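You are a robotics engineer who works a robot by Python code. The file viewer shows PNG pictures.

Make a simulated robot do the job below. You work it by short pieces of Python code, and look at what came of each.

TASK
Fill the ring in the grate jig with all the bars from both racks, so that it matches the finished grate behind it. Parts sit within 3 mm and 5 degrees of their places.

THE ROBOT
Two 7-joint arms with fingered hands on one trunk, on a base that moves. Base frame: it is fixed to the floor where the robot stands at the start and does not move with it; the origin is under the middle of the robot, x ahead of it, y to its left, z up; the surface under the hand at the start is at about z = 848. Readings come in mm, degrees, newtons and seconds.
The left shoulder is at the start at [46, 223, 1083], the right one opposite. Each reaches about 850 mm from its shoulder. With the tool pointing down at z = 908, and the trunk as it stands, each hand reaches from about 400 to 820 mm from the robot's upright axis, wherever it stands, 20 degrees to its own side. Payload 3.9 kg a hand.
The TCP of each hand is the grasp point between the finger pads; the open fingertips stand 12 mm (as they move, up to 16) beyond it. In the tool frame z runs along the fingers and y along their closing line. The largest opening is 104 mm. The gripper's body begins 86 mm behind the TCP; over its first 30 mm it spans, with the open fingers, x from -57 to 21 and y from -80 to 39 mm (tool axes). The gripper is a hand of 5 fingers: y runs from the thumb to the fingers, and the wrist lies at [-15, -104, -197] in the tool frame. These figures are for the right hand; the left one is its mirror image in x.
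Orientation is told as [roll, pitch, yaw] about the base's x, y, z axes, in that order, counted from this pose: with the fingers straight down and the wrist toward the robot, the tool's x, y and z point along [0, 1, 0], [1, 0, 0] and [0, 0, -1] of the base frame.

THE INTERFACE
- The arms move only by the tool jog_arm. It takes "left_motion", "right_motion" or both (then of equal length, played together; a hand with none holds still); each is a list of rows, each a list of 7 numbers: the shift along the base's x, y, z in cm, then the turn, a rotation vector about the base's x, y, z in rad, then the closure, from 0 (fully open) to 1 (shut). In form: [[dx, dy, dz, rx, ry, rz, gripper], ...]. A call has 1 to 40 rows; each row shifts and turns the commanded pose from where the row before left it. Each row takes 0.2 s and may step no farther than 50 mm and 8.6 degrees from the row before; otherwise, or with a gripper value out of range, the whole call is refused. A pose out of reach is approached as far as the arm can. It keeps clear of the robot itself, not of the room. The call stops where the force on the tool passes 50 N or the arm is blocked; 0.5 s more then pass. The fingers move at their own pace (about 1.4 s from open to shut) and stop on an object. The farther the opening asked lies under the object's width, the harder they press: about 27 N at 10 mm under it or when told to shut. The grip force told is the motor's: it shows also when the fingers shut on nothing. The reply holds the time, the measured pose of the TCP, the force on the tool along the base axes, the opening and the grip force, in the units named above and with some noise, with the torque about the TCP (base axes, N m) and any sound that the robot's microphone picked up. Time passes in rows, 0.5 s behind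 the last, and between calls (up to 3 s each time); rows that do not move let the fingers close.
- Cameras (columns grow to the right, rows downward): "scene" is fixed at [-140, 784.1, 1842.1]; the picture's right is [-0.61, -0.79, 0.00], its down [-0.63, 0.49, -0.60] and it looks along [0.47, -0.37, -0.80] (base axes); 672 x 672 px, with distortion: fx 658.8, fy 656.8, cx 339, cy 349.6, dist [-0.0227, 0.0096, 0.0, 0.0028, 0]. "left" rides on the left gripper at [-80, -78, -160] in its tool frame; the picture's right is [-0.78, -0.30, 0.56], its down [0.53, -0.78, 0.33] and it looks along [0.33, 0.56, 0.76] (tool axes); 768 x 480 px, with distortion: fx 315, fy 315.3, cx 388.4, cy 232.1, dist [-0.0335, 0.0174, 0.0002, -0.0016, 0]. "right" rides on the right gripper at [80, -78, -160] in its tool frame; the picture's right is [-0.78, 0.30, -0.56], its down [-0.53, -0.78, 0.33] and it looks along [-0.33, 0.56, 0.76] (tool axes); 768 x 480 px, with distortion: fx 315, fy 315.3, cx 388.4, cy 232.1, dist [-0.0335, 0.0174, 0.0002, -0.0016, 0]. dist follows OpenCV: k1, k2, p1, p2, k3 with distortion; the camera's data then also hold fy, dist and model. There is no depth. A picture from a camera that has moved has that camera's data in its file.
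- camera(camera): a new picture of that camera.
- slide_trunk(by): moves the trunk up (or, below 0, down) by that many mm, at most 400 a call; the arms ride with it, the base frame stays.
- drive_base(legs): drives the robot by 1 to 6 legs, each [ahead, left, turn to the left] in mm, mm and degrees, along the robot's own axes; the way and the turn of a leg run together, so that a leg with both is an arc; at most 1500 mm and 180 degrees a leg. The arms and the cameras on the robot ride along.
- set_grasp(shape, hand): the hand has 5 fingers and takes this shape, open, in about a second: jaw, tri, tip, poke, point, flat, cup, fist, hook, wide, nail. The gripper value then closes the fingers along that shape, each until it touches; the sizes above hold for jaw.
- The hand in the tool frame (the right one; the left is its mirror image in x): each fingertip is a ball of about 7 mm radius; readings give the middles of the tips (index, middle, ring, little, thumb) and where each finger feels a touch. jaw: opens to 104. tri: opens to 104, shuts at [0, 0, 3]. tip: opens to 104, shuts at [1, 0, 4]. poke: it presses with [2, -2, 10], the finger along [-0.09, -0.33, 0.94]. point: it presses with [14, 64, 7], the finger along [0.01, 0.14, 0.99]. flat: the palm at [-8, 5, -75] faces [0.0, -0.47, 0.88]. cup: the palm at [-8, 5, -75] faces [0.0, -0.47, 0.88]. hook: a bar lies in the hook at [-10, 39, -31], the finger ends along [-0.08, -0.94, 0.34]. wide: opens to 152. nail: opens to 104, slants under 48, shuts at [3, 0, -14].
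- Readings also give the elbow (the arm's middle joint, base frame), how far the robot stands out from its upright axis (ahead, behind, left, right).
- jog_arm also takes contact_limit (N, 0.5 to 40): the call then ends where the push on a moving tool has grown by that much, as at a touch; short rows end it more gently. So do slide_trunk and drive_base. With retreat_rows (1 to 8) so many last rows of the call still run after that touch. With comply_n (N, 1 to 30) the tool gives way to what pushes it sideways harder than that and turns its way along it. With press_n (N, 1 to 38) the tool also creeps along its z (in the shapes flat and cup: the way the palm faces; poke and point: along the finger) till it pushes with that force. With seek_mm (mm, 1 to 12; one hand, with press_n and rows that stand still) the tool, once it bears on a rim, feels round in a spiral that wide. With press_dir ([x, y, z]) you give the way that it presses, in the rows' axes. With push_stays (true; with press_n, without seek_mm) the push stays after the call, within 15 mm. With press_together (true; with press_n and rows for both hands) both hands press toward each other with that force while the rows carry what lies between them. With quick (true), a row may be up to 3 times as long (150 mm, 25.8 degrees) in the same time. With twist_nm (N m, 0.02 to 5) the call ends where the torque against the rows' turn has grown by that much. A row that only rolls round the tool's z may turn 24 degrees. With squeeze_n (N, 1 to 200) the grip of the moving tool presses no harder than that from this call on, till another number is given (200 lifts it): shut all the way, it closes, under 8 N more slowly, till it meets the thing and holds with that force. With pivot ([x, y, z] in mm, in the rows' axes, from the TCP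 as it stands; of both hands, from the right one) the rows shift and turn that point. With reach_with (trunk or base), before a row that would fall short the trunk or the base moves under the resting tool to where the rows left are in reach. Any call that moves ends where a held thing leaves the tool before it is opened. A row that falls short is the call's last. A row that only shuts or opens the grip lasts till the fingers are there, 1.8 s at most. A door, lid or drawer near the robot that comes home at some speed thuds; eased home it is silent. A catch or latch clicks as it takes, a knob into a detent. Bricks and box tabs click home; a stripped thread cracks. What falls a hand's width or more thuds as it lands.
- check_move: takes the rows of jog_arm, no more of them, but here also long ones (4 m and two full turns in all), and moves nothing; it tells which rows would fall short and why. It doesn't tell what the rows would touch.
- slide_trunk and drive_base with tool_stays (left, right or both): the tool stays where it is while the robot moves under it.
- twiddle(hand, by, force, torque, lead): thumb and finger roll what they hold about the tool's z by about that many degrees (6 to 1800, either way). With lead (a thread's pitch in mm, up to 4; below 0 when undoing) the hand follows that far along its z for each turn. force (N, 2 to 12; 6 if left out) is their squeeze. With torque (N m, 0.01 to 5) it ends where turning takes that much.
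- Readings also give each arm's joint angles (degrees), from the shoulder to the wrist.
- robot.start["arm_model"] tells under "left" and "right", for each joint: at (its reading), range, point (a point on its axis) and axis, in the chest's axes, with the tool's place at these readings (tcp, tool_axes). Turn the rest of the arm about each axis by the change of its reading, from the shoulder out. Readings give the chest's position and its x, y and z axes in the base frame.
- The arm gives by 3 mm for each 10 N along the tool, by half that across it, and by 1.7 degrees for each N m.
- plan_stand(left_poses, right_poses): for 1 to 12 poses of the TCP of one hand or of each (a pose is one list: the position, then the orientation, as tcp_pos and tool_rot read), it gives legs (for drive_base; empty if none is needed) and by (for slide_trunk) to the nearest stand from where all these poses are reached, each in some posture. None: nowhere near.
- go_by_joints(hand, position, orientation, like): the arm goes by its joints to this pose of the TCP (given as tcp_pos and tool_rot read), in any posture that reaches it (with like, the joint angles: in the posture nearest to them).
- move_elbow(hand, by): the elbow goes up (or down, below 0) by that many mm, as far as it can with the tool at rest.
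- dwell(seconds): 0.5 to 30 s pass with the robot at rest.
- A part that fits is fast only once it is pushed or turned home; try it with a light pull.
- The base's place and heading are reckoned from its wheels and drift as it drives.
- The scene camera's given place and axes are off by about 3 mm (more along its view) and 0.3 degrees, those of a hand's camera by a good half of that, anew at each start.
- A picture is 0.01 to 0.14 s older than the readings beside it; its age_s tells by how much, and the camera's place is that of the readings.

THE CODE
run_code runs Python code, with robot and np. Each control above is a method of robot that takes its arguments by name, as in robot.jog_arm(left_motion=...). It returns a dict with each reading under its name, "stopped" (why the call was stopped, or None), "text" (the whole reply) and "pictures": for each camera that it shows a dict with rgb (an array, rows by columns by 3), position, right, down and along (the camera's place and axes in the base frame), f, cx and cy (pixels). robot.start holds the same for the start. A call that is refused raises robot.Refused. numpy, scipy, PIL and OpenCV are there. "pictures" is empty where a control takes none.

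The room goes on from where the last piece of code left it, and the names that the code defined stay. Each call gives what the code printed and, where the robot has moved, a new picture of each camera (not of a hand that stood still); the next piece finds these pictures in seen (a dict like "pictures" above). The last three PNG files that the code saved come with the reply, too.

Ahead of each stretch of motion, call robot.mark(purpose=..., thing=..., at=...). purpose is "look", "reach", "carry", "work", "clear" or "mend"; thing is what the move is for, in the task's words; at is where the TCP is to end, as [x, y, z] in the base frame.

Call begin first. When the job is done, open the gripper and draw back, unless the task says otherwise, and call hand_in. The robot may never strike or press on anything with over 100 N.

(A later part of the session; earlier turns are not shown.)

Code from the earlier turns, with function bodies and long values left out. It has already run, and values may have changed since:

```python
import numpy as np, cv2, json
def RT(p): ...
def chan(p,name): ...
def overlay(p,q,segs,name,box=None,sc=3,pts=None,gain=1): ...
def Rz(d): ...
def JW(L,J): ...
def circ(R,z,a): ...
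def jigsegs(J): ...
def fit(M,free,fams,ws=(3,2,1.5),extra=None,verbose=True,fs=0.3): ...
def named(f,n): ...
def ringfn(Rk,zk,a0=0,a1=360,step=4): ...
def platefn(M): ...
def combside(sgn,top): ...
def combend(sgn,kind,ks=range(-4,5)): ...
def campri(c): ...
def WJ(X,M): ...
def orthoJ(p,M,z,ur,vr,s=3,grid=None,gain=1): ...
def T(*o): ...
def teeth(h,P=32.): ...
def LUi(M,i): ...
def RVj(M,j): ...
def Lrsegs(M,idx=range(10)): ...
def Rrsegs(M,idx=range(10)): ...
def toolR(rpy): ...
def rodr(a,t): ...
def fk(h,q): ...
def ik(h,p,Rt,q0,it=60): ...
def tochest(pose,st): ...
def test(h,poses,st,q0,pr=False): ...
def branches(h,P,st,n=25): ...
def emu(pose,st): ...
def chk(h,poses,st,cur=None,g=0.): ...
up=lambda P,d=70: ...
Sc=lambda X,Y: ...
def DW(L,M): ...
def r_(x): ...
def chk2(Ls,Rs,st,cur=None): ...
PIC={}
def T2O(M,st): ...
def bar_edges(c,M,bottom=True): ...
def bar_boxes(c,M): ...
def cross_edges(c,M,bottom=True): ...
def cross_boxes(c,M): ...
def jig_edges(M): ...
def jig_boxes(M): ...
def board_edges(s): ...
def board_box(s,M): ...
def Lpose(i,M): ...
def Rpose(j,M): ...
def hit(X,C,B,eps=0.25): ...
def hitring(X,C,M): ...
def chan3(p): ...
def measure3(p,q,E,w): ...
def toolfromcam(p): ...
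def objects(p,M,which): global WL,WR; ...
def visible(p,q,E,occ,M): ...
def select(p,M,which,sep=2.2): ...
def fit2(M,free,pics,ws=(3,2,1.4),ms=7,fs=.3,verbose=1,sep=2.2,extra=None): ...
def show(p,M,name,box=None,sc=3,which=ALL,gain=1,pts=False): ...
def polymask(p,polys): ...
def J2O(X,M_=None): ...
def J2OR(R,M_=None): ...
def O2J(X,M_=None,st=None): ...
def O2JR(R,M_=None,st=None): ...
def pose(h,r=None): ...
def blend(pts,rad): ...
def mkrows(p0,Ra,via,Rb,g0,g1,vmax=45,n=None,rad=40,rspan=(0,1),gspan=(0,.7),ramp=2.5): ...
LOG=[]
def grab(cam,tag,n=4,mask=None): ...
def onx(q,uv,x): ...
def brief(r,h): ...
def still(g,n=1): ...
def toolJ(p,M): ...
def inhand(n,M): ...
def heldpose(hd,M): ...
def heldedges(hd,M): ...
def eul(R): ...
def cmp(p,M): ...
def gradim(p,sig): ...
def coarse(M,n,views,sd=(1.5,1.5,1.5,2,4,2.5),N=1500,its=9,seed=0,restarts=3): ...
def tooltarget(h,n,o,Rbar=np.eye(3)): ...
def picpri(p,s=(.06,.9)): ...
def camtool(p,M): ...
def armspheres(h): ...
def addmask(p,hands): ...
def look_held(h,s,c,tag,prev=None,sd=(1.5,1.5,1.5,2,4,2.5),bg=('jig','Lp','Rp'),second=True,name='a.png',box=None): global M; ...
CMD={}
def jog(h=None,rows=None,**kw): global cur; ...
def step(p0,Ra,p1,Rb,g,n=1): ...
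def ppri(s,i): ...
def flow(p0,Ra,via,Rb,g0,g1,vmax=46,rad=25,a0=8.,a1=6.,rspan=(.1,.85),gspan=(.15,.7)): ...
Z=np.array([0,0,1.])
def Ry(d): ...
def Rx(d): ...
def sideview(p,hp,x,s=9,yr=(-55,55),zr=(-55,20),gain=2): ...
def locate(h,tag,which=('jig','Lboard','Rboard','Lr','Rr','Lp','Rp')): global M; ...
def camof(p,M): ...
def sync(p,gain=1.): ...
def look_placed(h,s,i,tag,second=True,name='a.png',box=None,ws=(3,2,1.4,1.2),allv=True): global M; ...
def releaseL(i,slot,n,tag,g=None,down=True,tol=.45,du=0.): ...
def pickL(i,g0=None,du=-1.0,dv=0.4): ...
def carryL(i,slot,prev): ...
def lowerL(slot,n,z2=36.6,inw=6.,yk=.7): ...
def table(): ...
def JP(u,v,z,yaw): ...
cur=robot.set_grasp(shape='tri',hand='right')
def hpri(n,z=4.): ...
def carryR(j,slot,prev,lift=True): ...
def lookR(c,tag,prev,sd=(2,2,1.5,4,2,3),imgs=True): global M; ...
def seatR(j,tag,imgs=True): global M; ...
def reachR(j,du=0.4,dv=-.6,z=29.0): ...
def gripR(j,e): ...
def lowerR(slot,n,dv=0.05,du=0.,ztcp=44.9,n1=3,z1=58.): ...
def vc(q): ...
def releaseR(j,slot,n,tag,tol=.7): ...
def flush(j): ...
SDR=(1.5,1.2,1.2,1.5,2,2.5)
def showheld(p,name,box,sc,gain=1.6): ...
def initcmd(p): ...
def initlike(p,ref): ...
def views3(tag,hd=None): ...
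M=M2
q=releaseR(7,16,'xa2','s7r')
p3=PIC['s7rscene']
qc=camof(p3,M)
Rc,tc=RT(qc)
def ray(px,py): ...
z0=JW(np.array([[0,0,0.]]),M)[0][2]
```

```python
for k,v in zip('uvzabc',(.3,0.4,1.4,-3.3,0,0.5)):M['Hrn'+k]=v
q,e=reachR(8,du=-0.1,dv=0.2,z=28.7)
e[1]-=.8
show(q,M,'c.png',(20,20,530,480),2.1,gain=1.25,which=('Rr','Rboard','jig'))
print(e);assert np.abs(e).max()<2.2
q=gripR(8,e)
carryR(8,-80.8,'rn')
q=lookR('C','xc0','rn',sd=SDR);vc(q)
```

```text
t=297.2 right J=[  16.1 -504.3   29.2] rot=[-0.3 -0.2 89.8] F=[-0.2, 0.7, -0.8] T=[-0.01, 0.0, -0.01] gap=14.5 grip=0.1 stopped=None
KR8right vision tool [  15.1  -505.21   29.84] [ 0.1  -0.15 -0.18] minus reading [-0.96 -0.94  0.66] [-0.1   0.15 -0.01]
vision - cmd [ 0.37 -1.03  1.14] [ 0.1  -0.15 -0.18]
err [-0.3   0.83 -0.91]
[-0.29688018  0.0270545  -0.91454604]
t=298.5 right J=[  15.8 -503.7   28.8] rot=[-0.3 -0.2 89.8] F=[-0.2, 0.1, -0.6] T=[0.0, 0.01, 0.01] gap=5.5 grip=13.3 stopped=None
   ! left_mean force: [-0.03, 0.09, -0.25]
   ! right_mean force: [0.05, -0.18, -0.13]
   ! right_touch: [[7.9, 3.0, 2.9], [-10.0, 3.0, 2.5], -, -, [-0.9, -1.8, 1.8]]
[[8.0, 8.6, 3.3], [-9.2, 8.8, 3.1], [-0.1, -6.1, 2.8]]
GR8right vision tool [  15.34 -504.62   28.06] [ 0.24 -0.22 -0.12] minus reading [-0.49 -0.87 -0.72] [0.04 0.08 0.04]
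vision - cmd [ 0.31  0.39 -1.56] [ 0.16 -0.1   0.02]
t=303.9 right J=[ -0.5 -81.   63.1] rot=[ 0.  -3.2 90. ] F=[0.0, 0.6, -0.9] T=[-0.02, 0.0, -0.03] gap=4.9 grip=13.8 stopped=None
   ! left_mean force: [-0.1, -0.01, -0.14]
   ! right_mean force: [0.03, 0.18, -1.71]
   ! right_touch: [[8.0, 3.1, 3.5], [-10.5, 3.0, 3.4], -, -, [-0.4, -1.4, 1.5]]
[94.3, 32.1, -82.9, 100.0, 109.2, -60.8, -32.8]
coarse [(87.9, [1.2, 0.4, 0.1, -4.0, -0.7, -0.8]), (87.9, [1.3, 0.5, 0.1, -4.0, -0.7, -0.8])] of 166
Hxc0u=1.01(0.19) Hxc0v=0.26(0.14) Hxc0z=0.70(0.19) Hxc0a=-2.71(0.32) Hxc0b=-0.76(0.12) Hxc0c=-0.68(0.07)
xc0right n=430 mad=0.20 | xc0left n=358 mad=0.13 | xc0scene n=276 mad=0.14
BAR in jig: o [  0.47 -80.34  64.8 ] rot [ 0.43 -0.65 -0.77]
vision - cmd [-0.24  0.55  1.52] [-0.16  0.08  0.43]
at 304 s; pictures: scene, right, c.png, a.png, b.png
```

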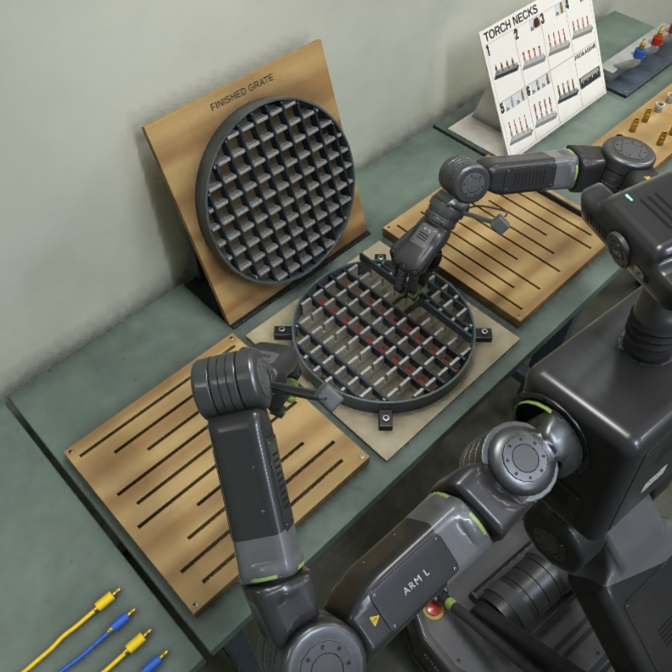

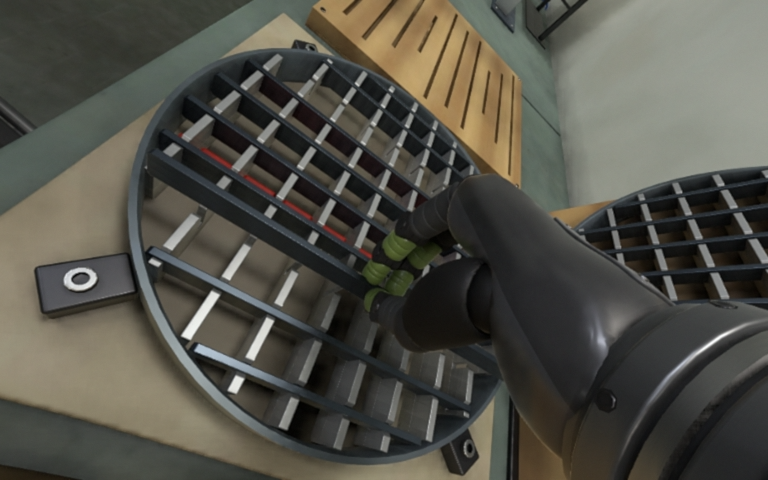

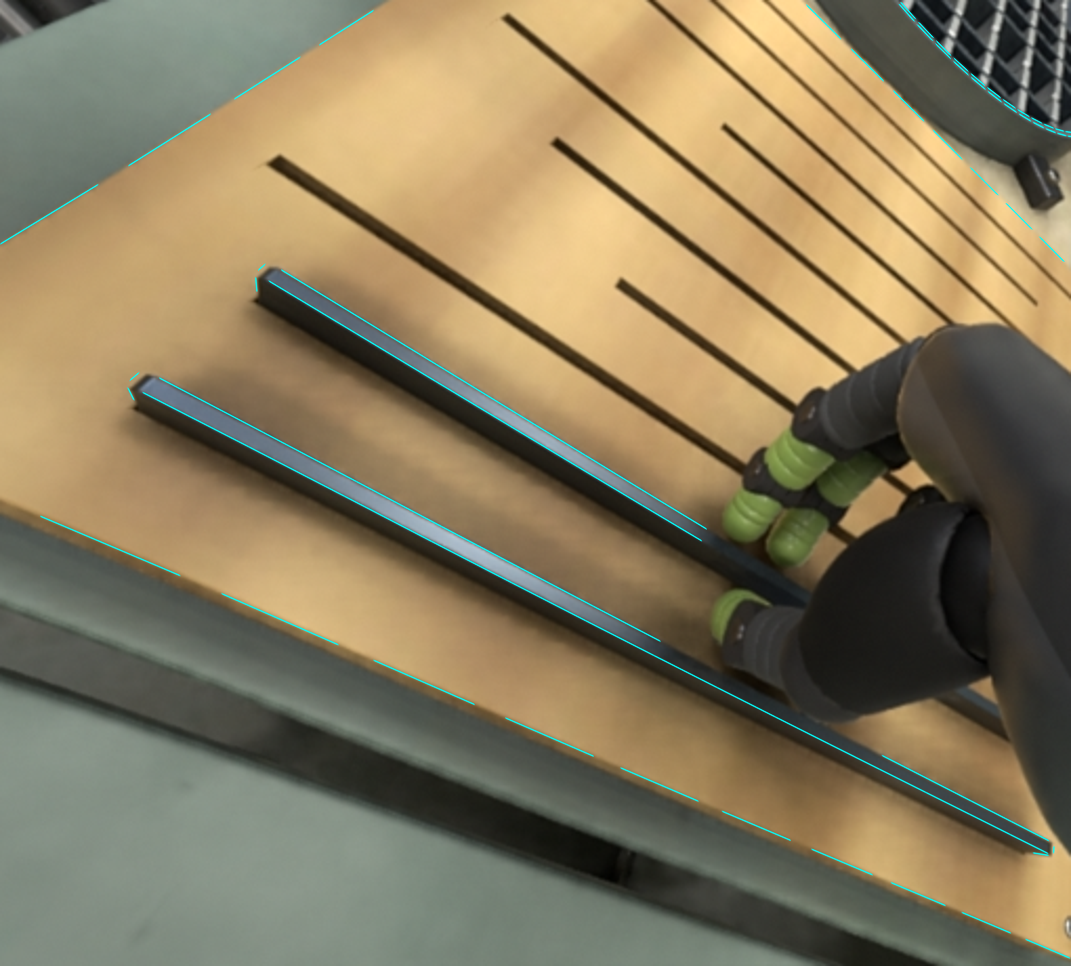

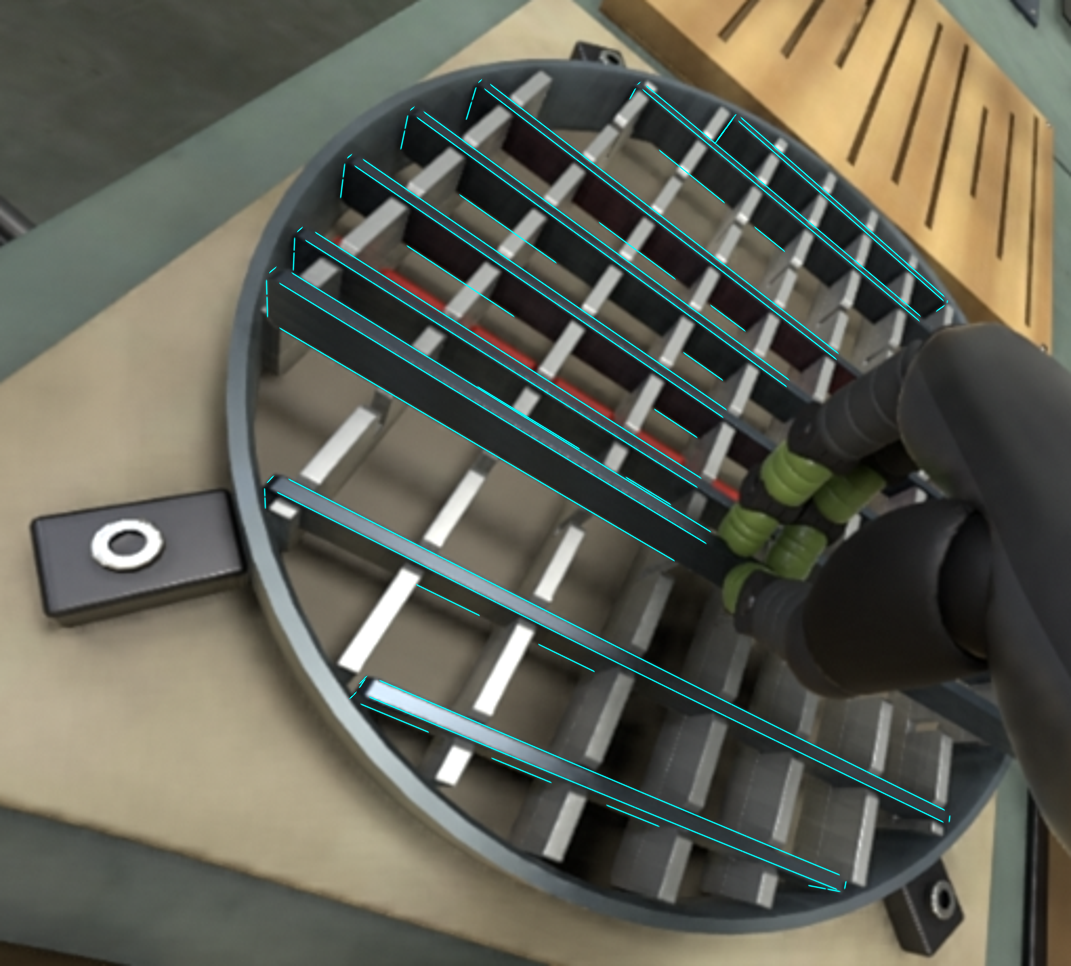

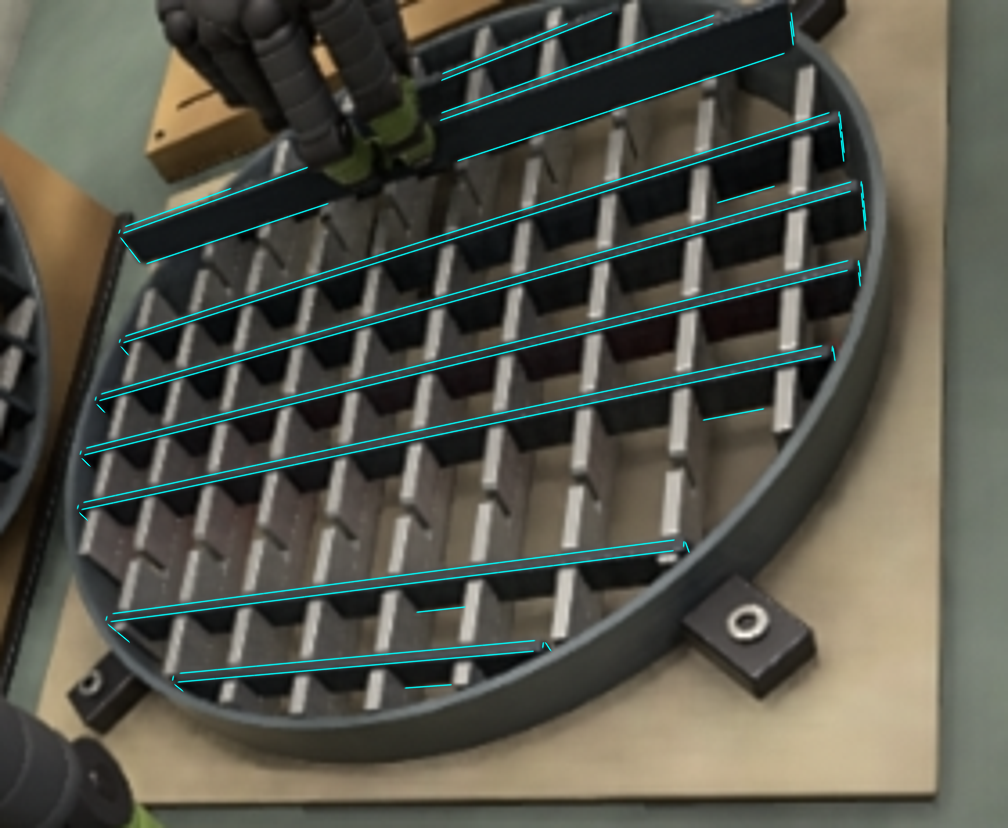

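```python
sync(q,.7)
r=lowerR(-80,'xc0',n1=4,dv=0.1,ztcp=45.2)
q=lookR('C','xc1','xc0',sd=(1,1,1,1.2,1.5,1.2));vc(q)
```

```text
vision - cmd [-0.24  0.55  1.52] [-0.16  0.08  0.43]
t=305.8 right J=[  0.2 -79.9  54.4] rot=[ 0.4 -2.9 90.3] F=[-0.3, -0.3, -0.7] T=[0.01, -0.03, 0.01] gap=5.0 grip=13.8 stopped=stopped in row 7 (right hand): the force on the tool changed by as much as was asked; the commanded pose now lies on the row's line, as far along as the tool got
   ! right_touch: [[8.4, 1.7, 2.3], [-10.1, 2.5, 3.1], -, -, [-0.8, -1.5, 2.2]]
   ! stopped in row 7 (right hand): the force on the tool changed by as much as was asked; the commanded pose now lies on the row's line, as far along as the tool got
coarse [(77.9, [1.2, -0.1, 0.0, -3.1, -0.1, 2.5]), (77.8, [1.1, -0.1, 0.1, -3.1, -0.1, 2.4])] of 168
Hxc1u=1.20(0.15) Hxc1v=0.08(0.13) Hxc1z=1.03(0.19) Hxc1a=-2.64(0.33) Hxc1b=-0.35(0.12) Hxc1c=2.75(0.07)
xc1right n=428 mad=0.20 | xc1left n=363 mad=0.14 | xc1scene n=272 mad=0.15
BAR in jig: o [  0.43 -79.61  56.16] rot [0.12 0.05 3.15]
vision - cmd [-1.    0.25  0.76] [-0.16  0.06  0.05]
at 306 s; pictures: scene, right, a.png, b.png
```

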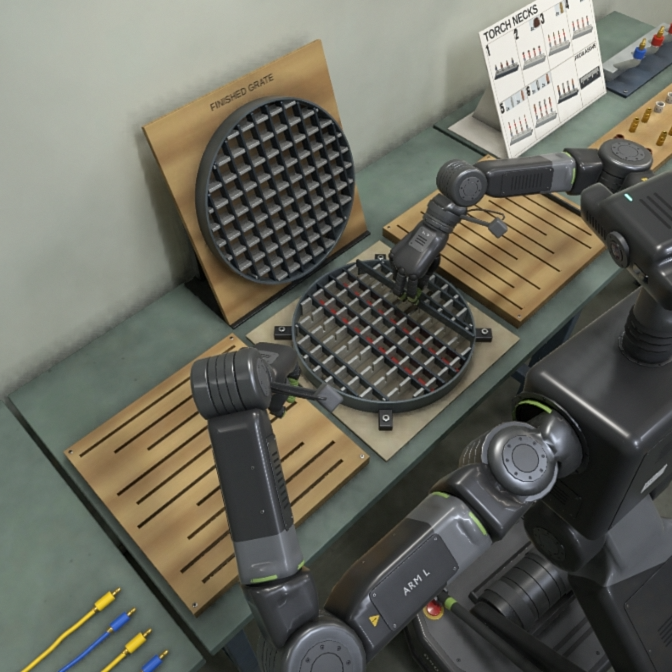

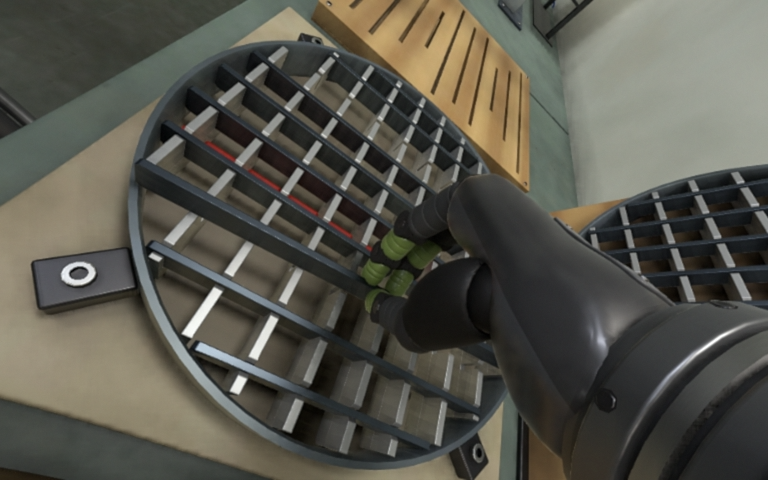

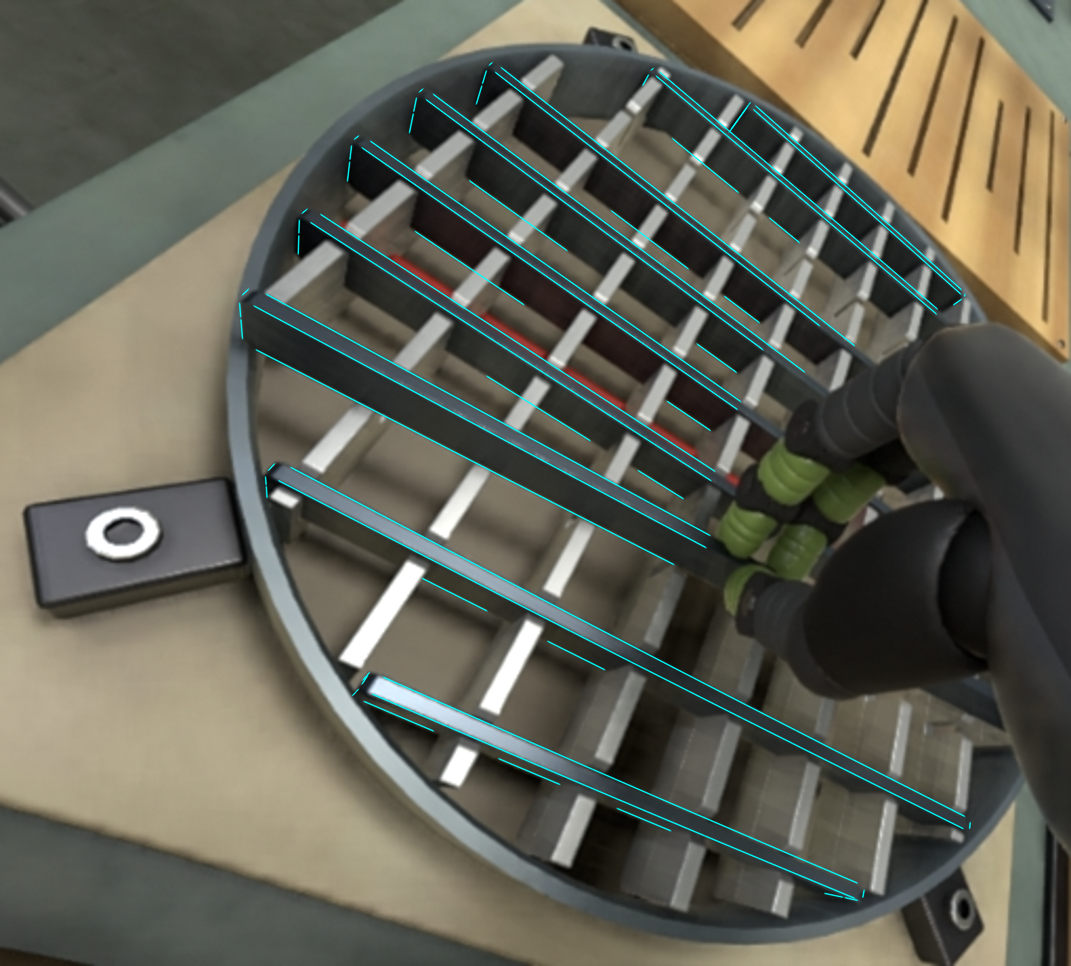

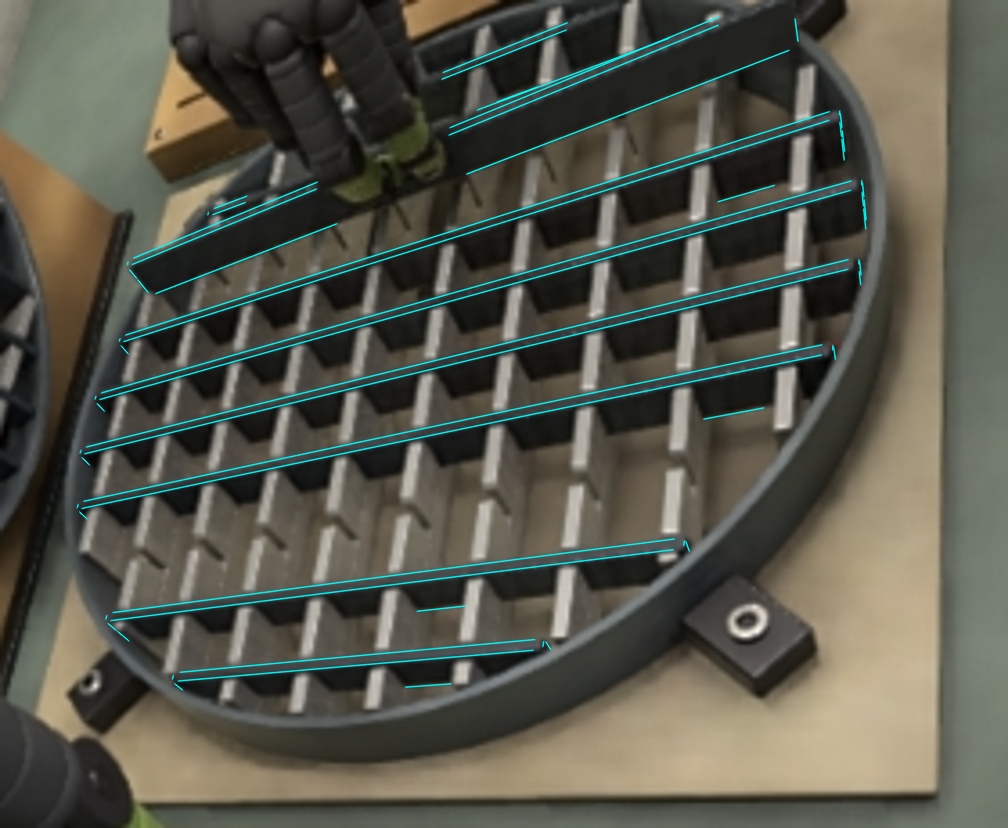

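```python
sync(q,.9)
p,R=CMD['right'];t0=p+2.2*Z;tg,Rg=tooltarget('right','xc1',[0,-79.9,58.2])
robot.mark(purpose='mend',thing='cross bar',at=list((tg-12*Z).round()))
r=jog('right',step(p,R,t0,R,1,1)+step(t0,R,tg,Rg,1,4)+still(1,3))
q=lookR('C','xc2','xc1',sd=(1,1,1,1.2,1.5,2.5));vc(q)
```

```text
vision - cmd [-1.    0.25  0.76] [-0.16  0.06  0.05]
t=307.5 right J=[ -2.5 -81.4  56.2] rot=[ 0.6 -2.6 87.3] F=[-0.8, -0.3, -1.7] T=[0.0, 0.01, -0.01] gap=4.5 grip=13.7 stopped=None
   ! left_mean force: [0.32, 0.09, -0.23]
   ! right_mean force: [-0.22, 0.11, -1.76]
   ! right_touch: [[7.9, 1.6, 3.3], [-10.5, 3.1, 2.3], -, -, [-1.3, -0.8, 3.0]]
coarse [(84.8, [-0.5, 0.4, 0.6, -2.9, -0.4, 1.8]), (84.8, [-0.5, 0.4, 0.6, -3.0, -0.4, 1.8])] of 174
Hxc2u=0.54(0.23) Hxc2v=0.19(0.13) Hxc2z=0.88(0.18) Hxc2a=-2.54(0.31) Hxc2b=-0.21(0.12) Hxc2c=1.83(0.07)
xc2right n=420 mad=0.22 | xc2left n=361 mad=0.13 | xc2scene n=274 mad=0.15
BAR in jig: o [ -1.66 -80.11  57.7 ] rot [-0.06  0.49 -0.82]
vision - cmd [-1.01 -0.36 -0.36] [-0.16  0.33  0.1 ]
at 308 s; pictures: scene, right, a.png, b.png
```

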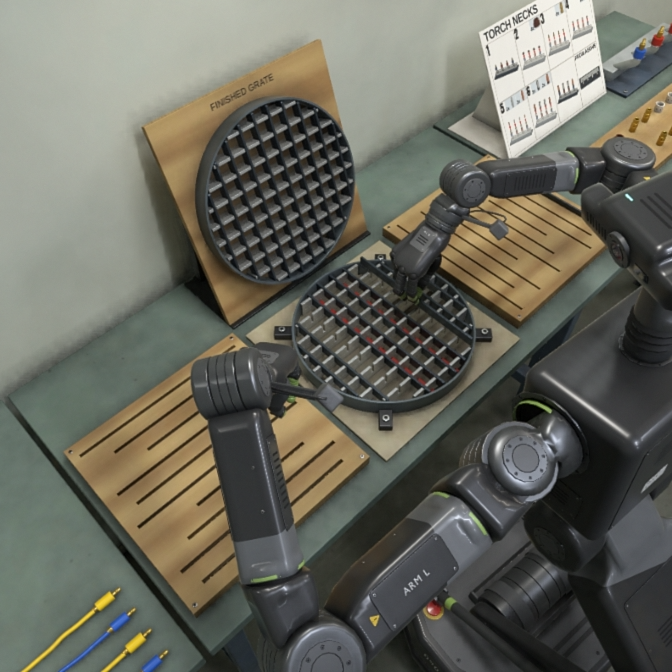

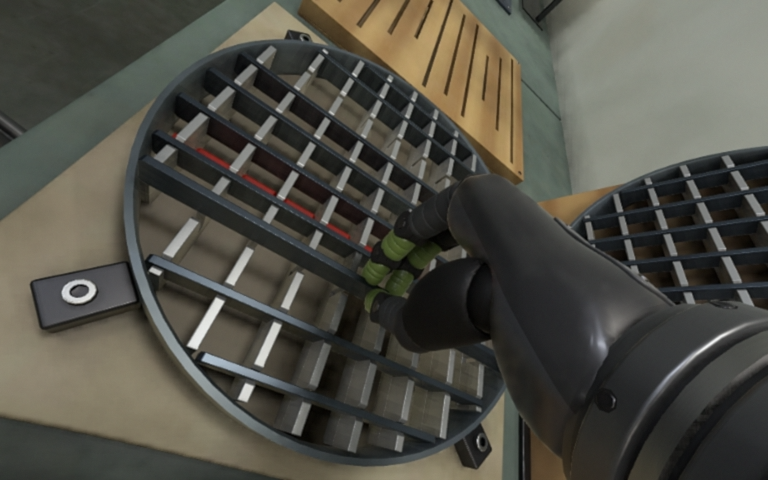

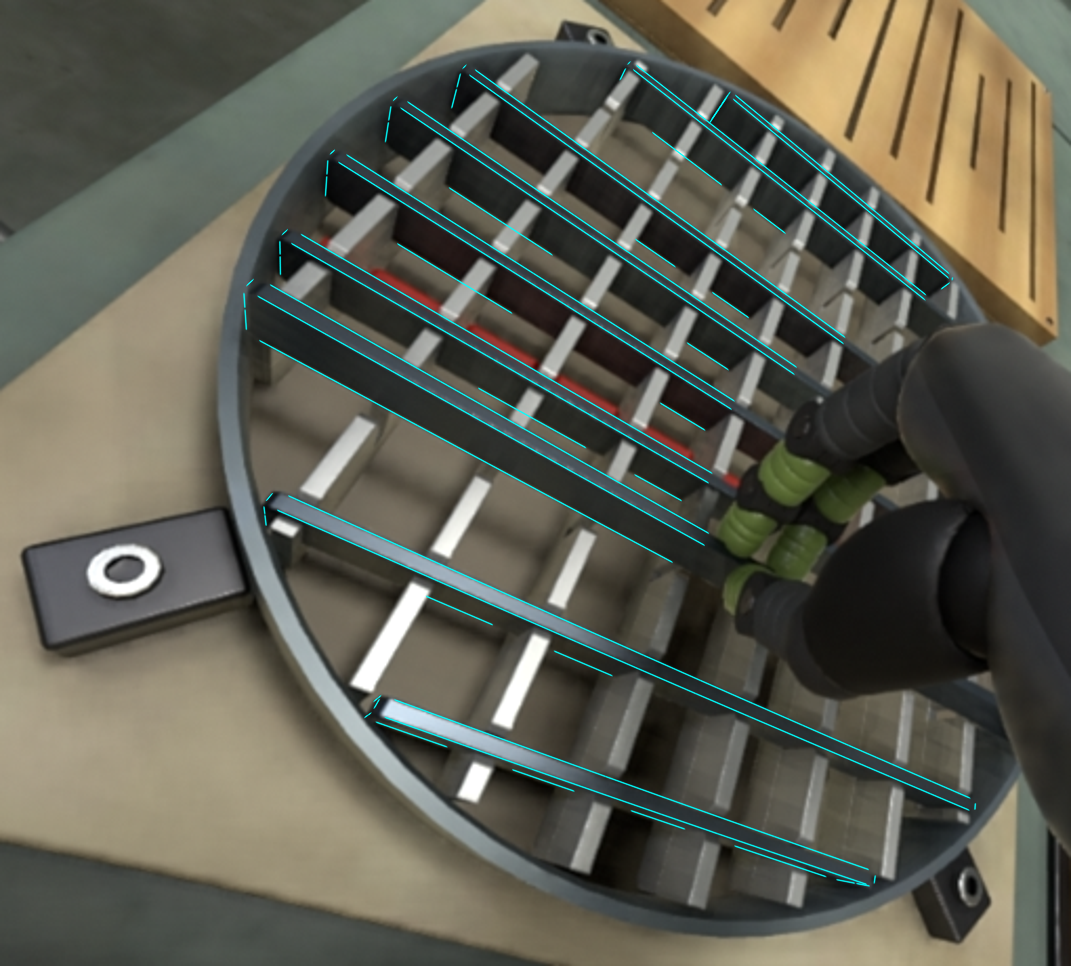

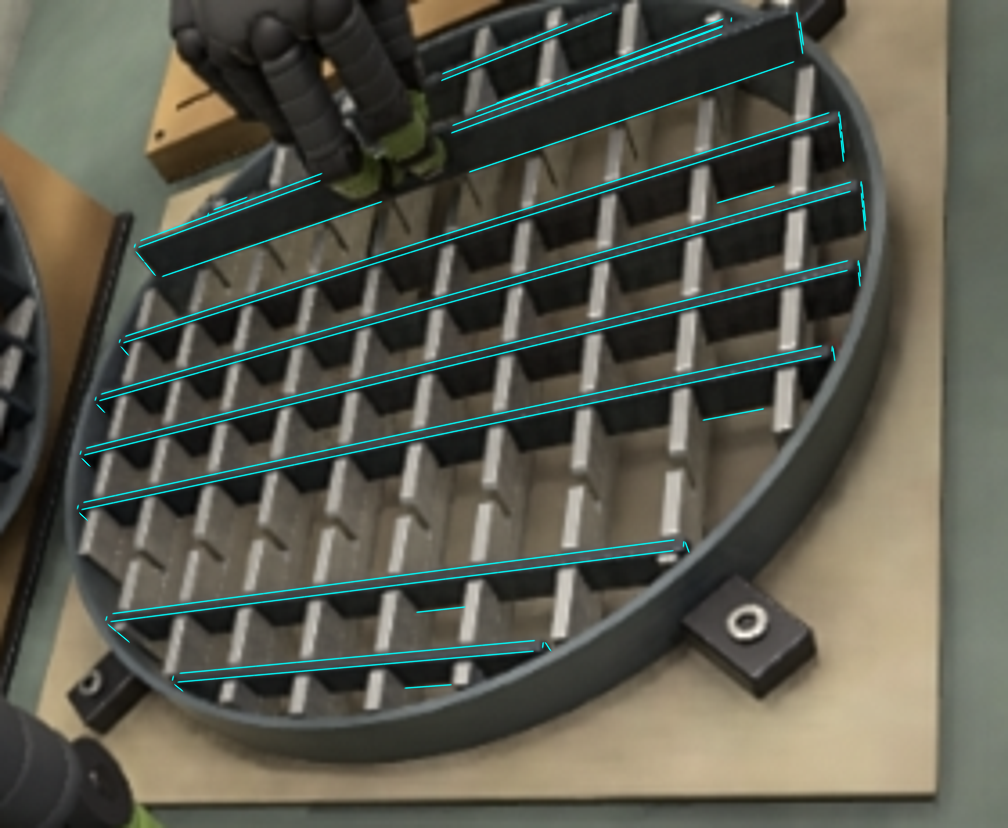

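```python
sync(q,.7)
M['Hxc2u']=0.8
p,R=CMD['right'];tg,Rg=tooltarget('right','xc2',[0,-79.9,57.4])
r=jog('right',step(p,R,tg,Rg,1,3)+still(1,2))
q=lookR('C','xc3','xc2',sd=(1,1,1,1.2,1.5,2.5));vc(q)
```

```text
vision - cmd [-1.01 -0.36 -0.36] [-0.16  0.33  0.1 ]
t=308.6 right J=[  0.6 -80.3  57.4] rot=[ 0.5 -2.6 88.2] F=[0.5, -0.7, -2.1] T=[-0.01, 0.04, -0.03] gap=4.5 grip=14.5 stopped=None
   ! left_mean force: [-0.28, 0.04, 0.06]
   ! right_mean force: [0.53, 0.12, -1.73]
   ! right_touch: [[8.1, 1.3, 3.4], [-10.1, 2.2, 2.8], -, -, [-1.4, -0.6, 1.7]]
coarse [(81.9, [1.4, 0.2, 0.5, -3.3, -0.2, 1.9]), (81.9, [1.4, 0.3, 0.5, -3.3, -0.3, 1.9])] of 172
Hxc3u=0.47(0.45) Hxc3v=0.17(0.14) Hxc3z=0.93(0.20) Hxc3a=-2.62(0.31) Hxc3b=-0.27(0.13) Hxc3c=2.00(0.08)
xc3right n=431 mad=0.22 | xc3left n=359 mad=0.13 | xc3scene n=276 mad=0.15
BAR in jig: o [ -0.2  -79.5   58.66] rot [0.03 0.26 0.18]
vision - cmd [0.12 0.42 1.22] [0.11 0.33 0.01]
at 309 s; pictures: scene, a.png, b.png
```

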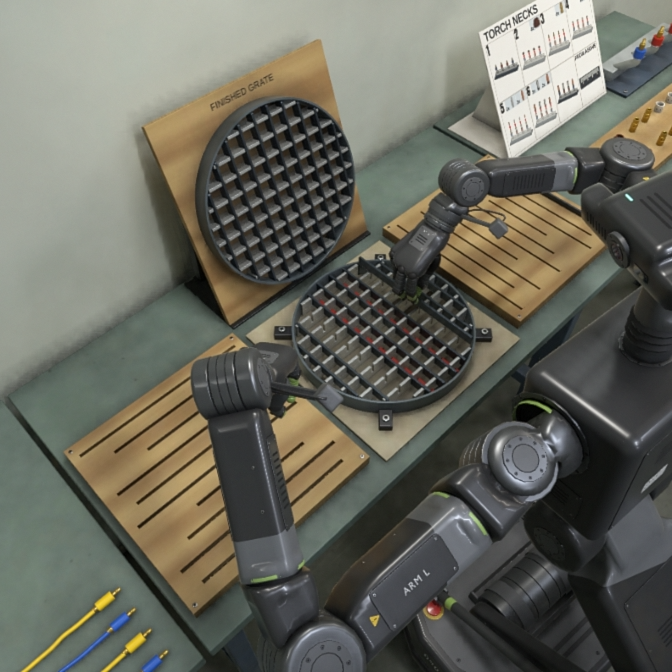

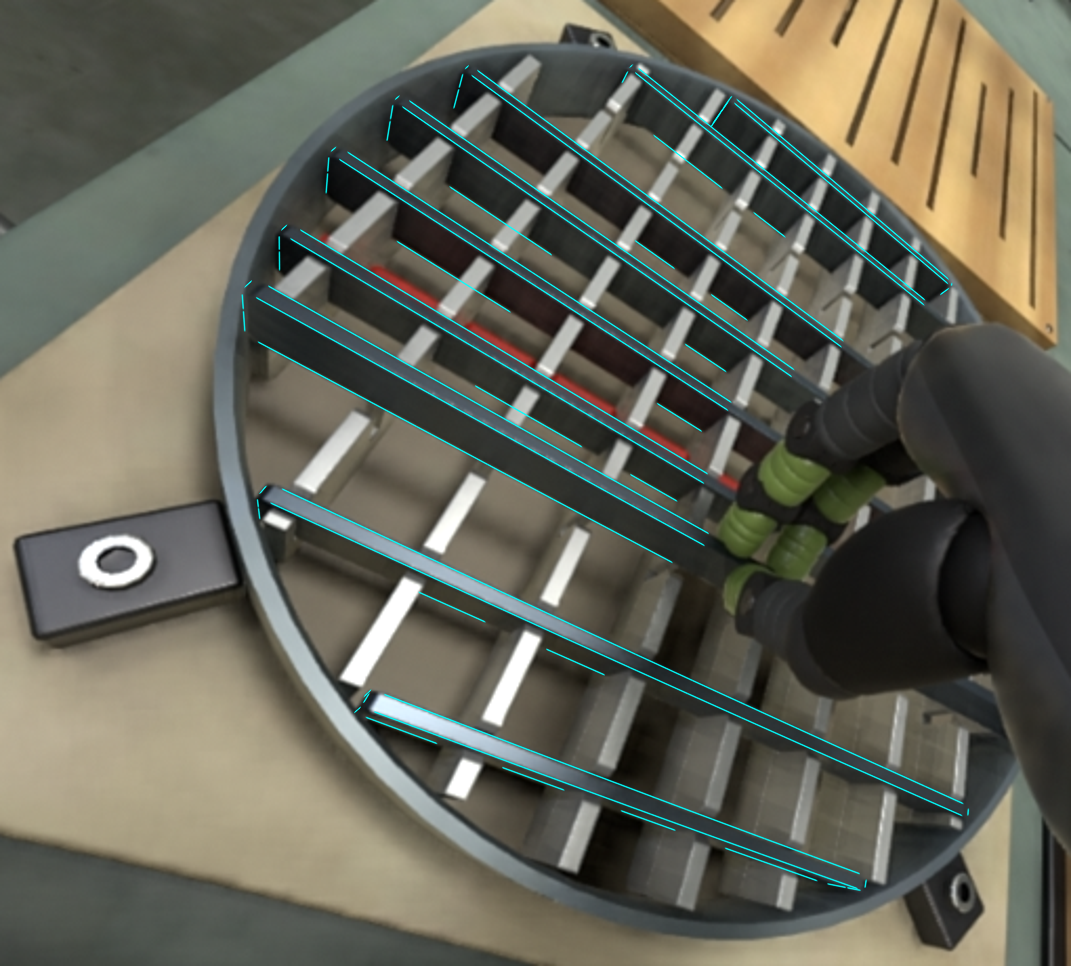

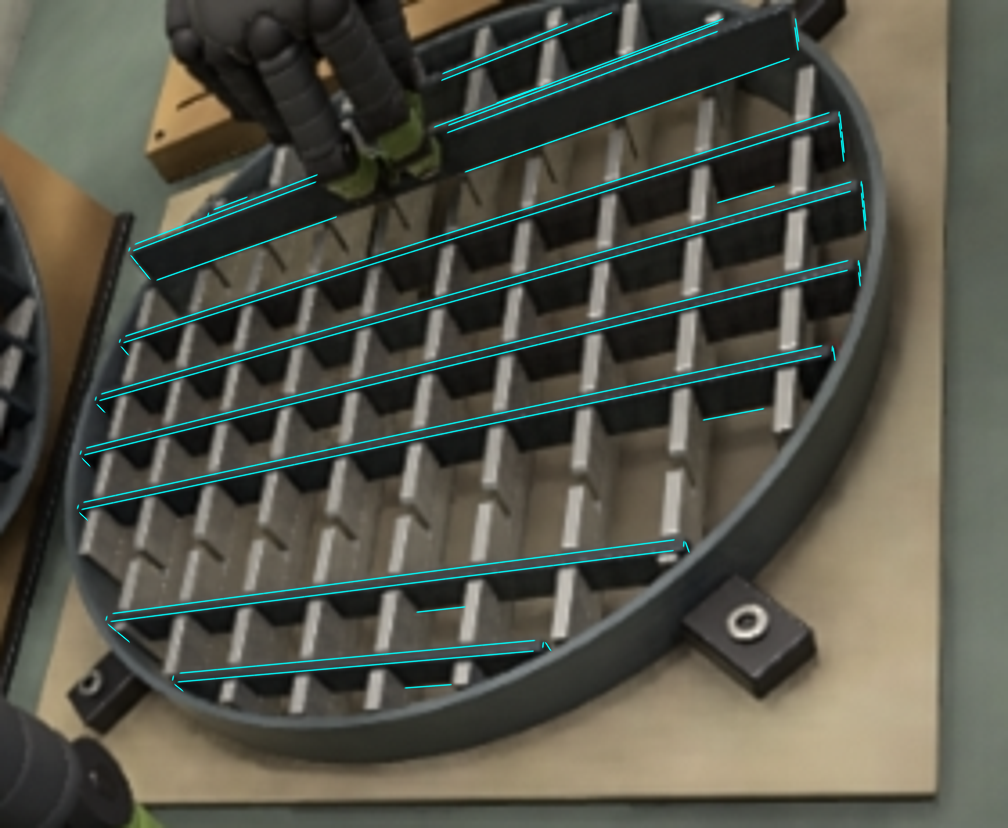

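```python
sync(q,.6);M['Hxc3u']=0.8
r=lowerR(-80,'xc3',n1=1,dv=0.1,ztcp=45.3,z1=56.3)
q=lookR('C','xc4','xc3',sd=(1,1,1,1.2,1.5,2));vc(q)
```

```text
vision - cmd [0.12 0.42 1.22] [0.11 0.33 0.01]
t=310.2 right J=[ -0.4 -81.2  44.7] rot=[ 0.5 -2.6 88.2] F=[0.4, 0.6, -2.3] T=[-0.01, -0.02, 0.0] gap=5.1 grip=13.8 stopped=None
   ! left_mean force: [-0.14, -0.25, 0.32]
   ! right_mean force: [-0.09, -0.01, -1.22]
   ! right_touch: [[7.6, 2.3, 2.0], [-10.1, 2.8, 3.2], -, -, [-0.3, -0.5, 1.5]]
coarse [(65.3, [0.5, 0.7, -0.3, -2.4, 0.0, 1.8]), (65.3, [0.5, 0.6, -0.3, -2.4, 0.0, 1.7])] of 136
Hxc4u=0.25(0.18) Hxc4v=0.24(0.16) Hxc4z=0.77(0.26) Hxc4a=-2.00(0.42) Hxc4b=-0.38(0.18) Hxc4c=1.63(0.09)
xc4right n=430 mad=0.23 | xc4left n=366 mad=0.13 | xc4scene n=271 mad=0.15
BAR in jig: o [ -0.81 -80.27  45.7 ] rot [ 0.67  0.13 -0.19]
vision - cmd [-0.26 -0.46 -0.38] [0.05 0.24 0.18]
at 310 s; pictures: scene, right, a.png, b.png
```

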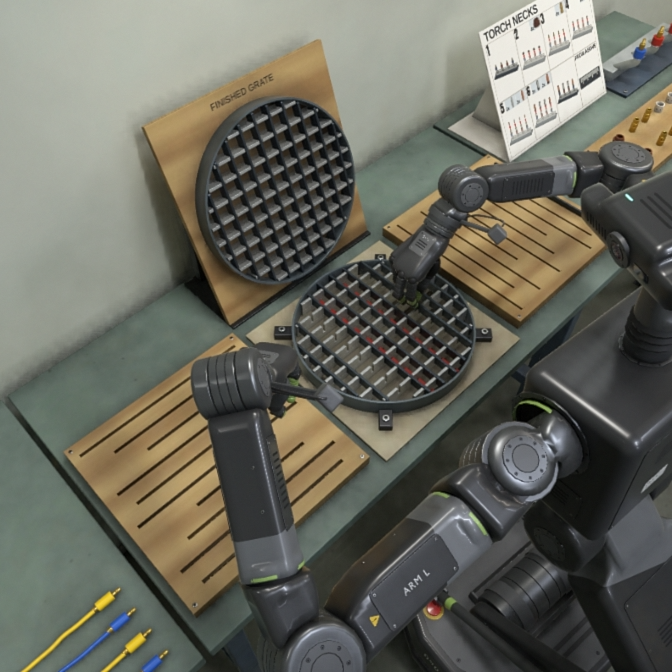

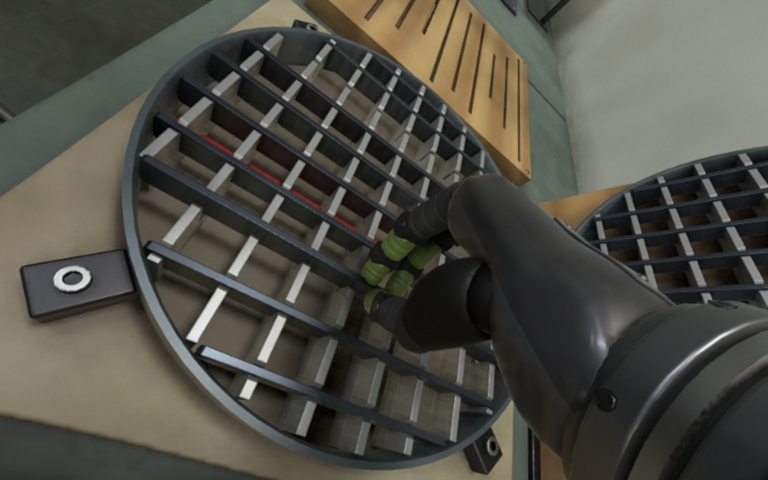

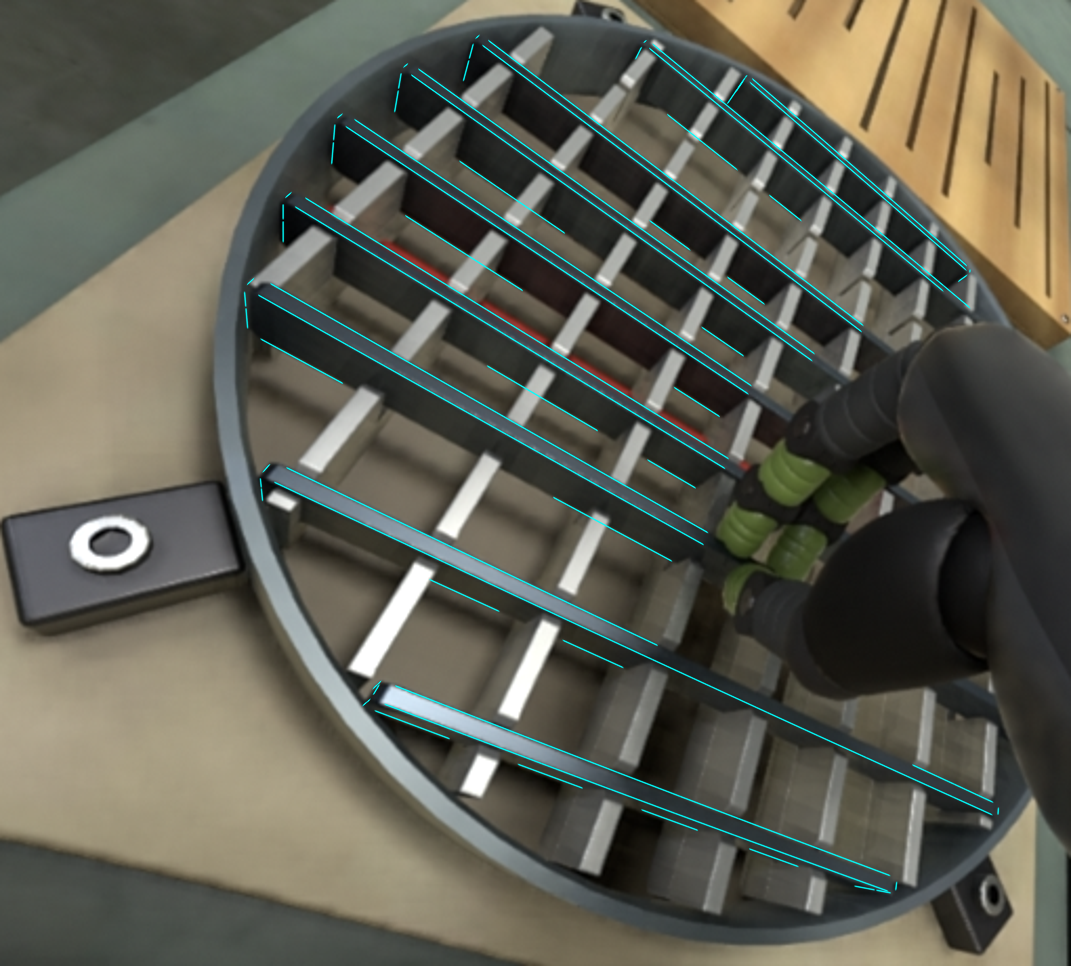

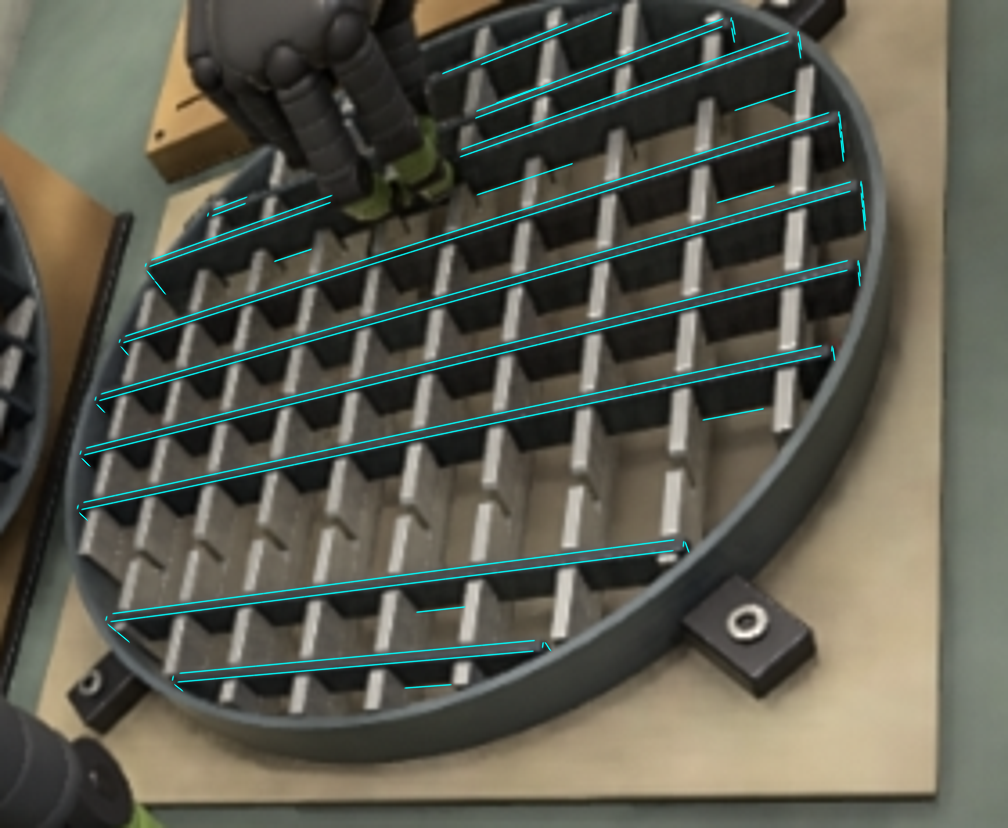

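```python
q=releaseR(8,-80,'xc4','s8r',tol=1.)
```

```text
trim [ 0.73  0.   -0.22]
t=311.5 right J=[ -0.2 -81.5  45.7] rot=[ 0.5 -2.7 88.2] F=[-0.2, 0.6, 0.7] T=[-0.01, 0.05, 0.02] gap=9.5 grip=0.1 stopped=None
   ! left_mean force: [-0.2, -0.23, -0.09]
   ! right_mean force: [-0.24, -0.16, -0.02]
   ! right_touch: [[12.0, 11.8, 12.7], -, -, -, -]
Rp8u=-0.13(0.23) Rp8v=0.15(0.44) Rp8z=0.31(0.97) Rp8a=0.75(0.37) Rp8b=0.19(0.43) Rp8c=0.11(0.19)
s8rright n=433 mad=0.20 | s8rleft n=367 mad=0.14 | s8rscene n=275 mad=0.15
vision - cmd [-0.07 -0.23  0.19] [0.06 0.25 0.18]
at 312 s; pictures: scene, right, a.png, b.png
```

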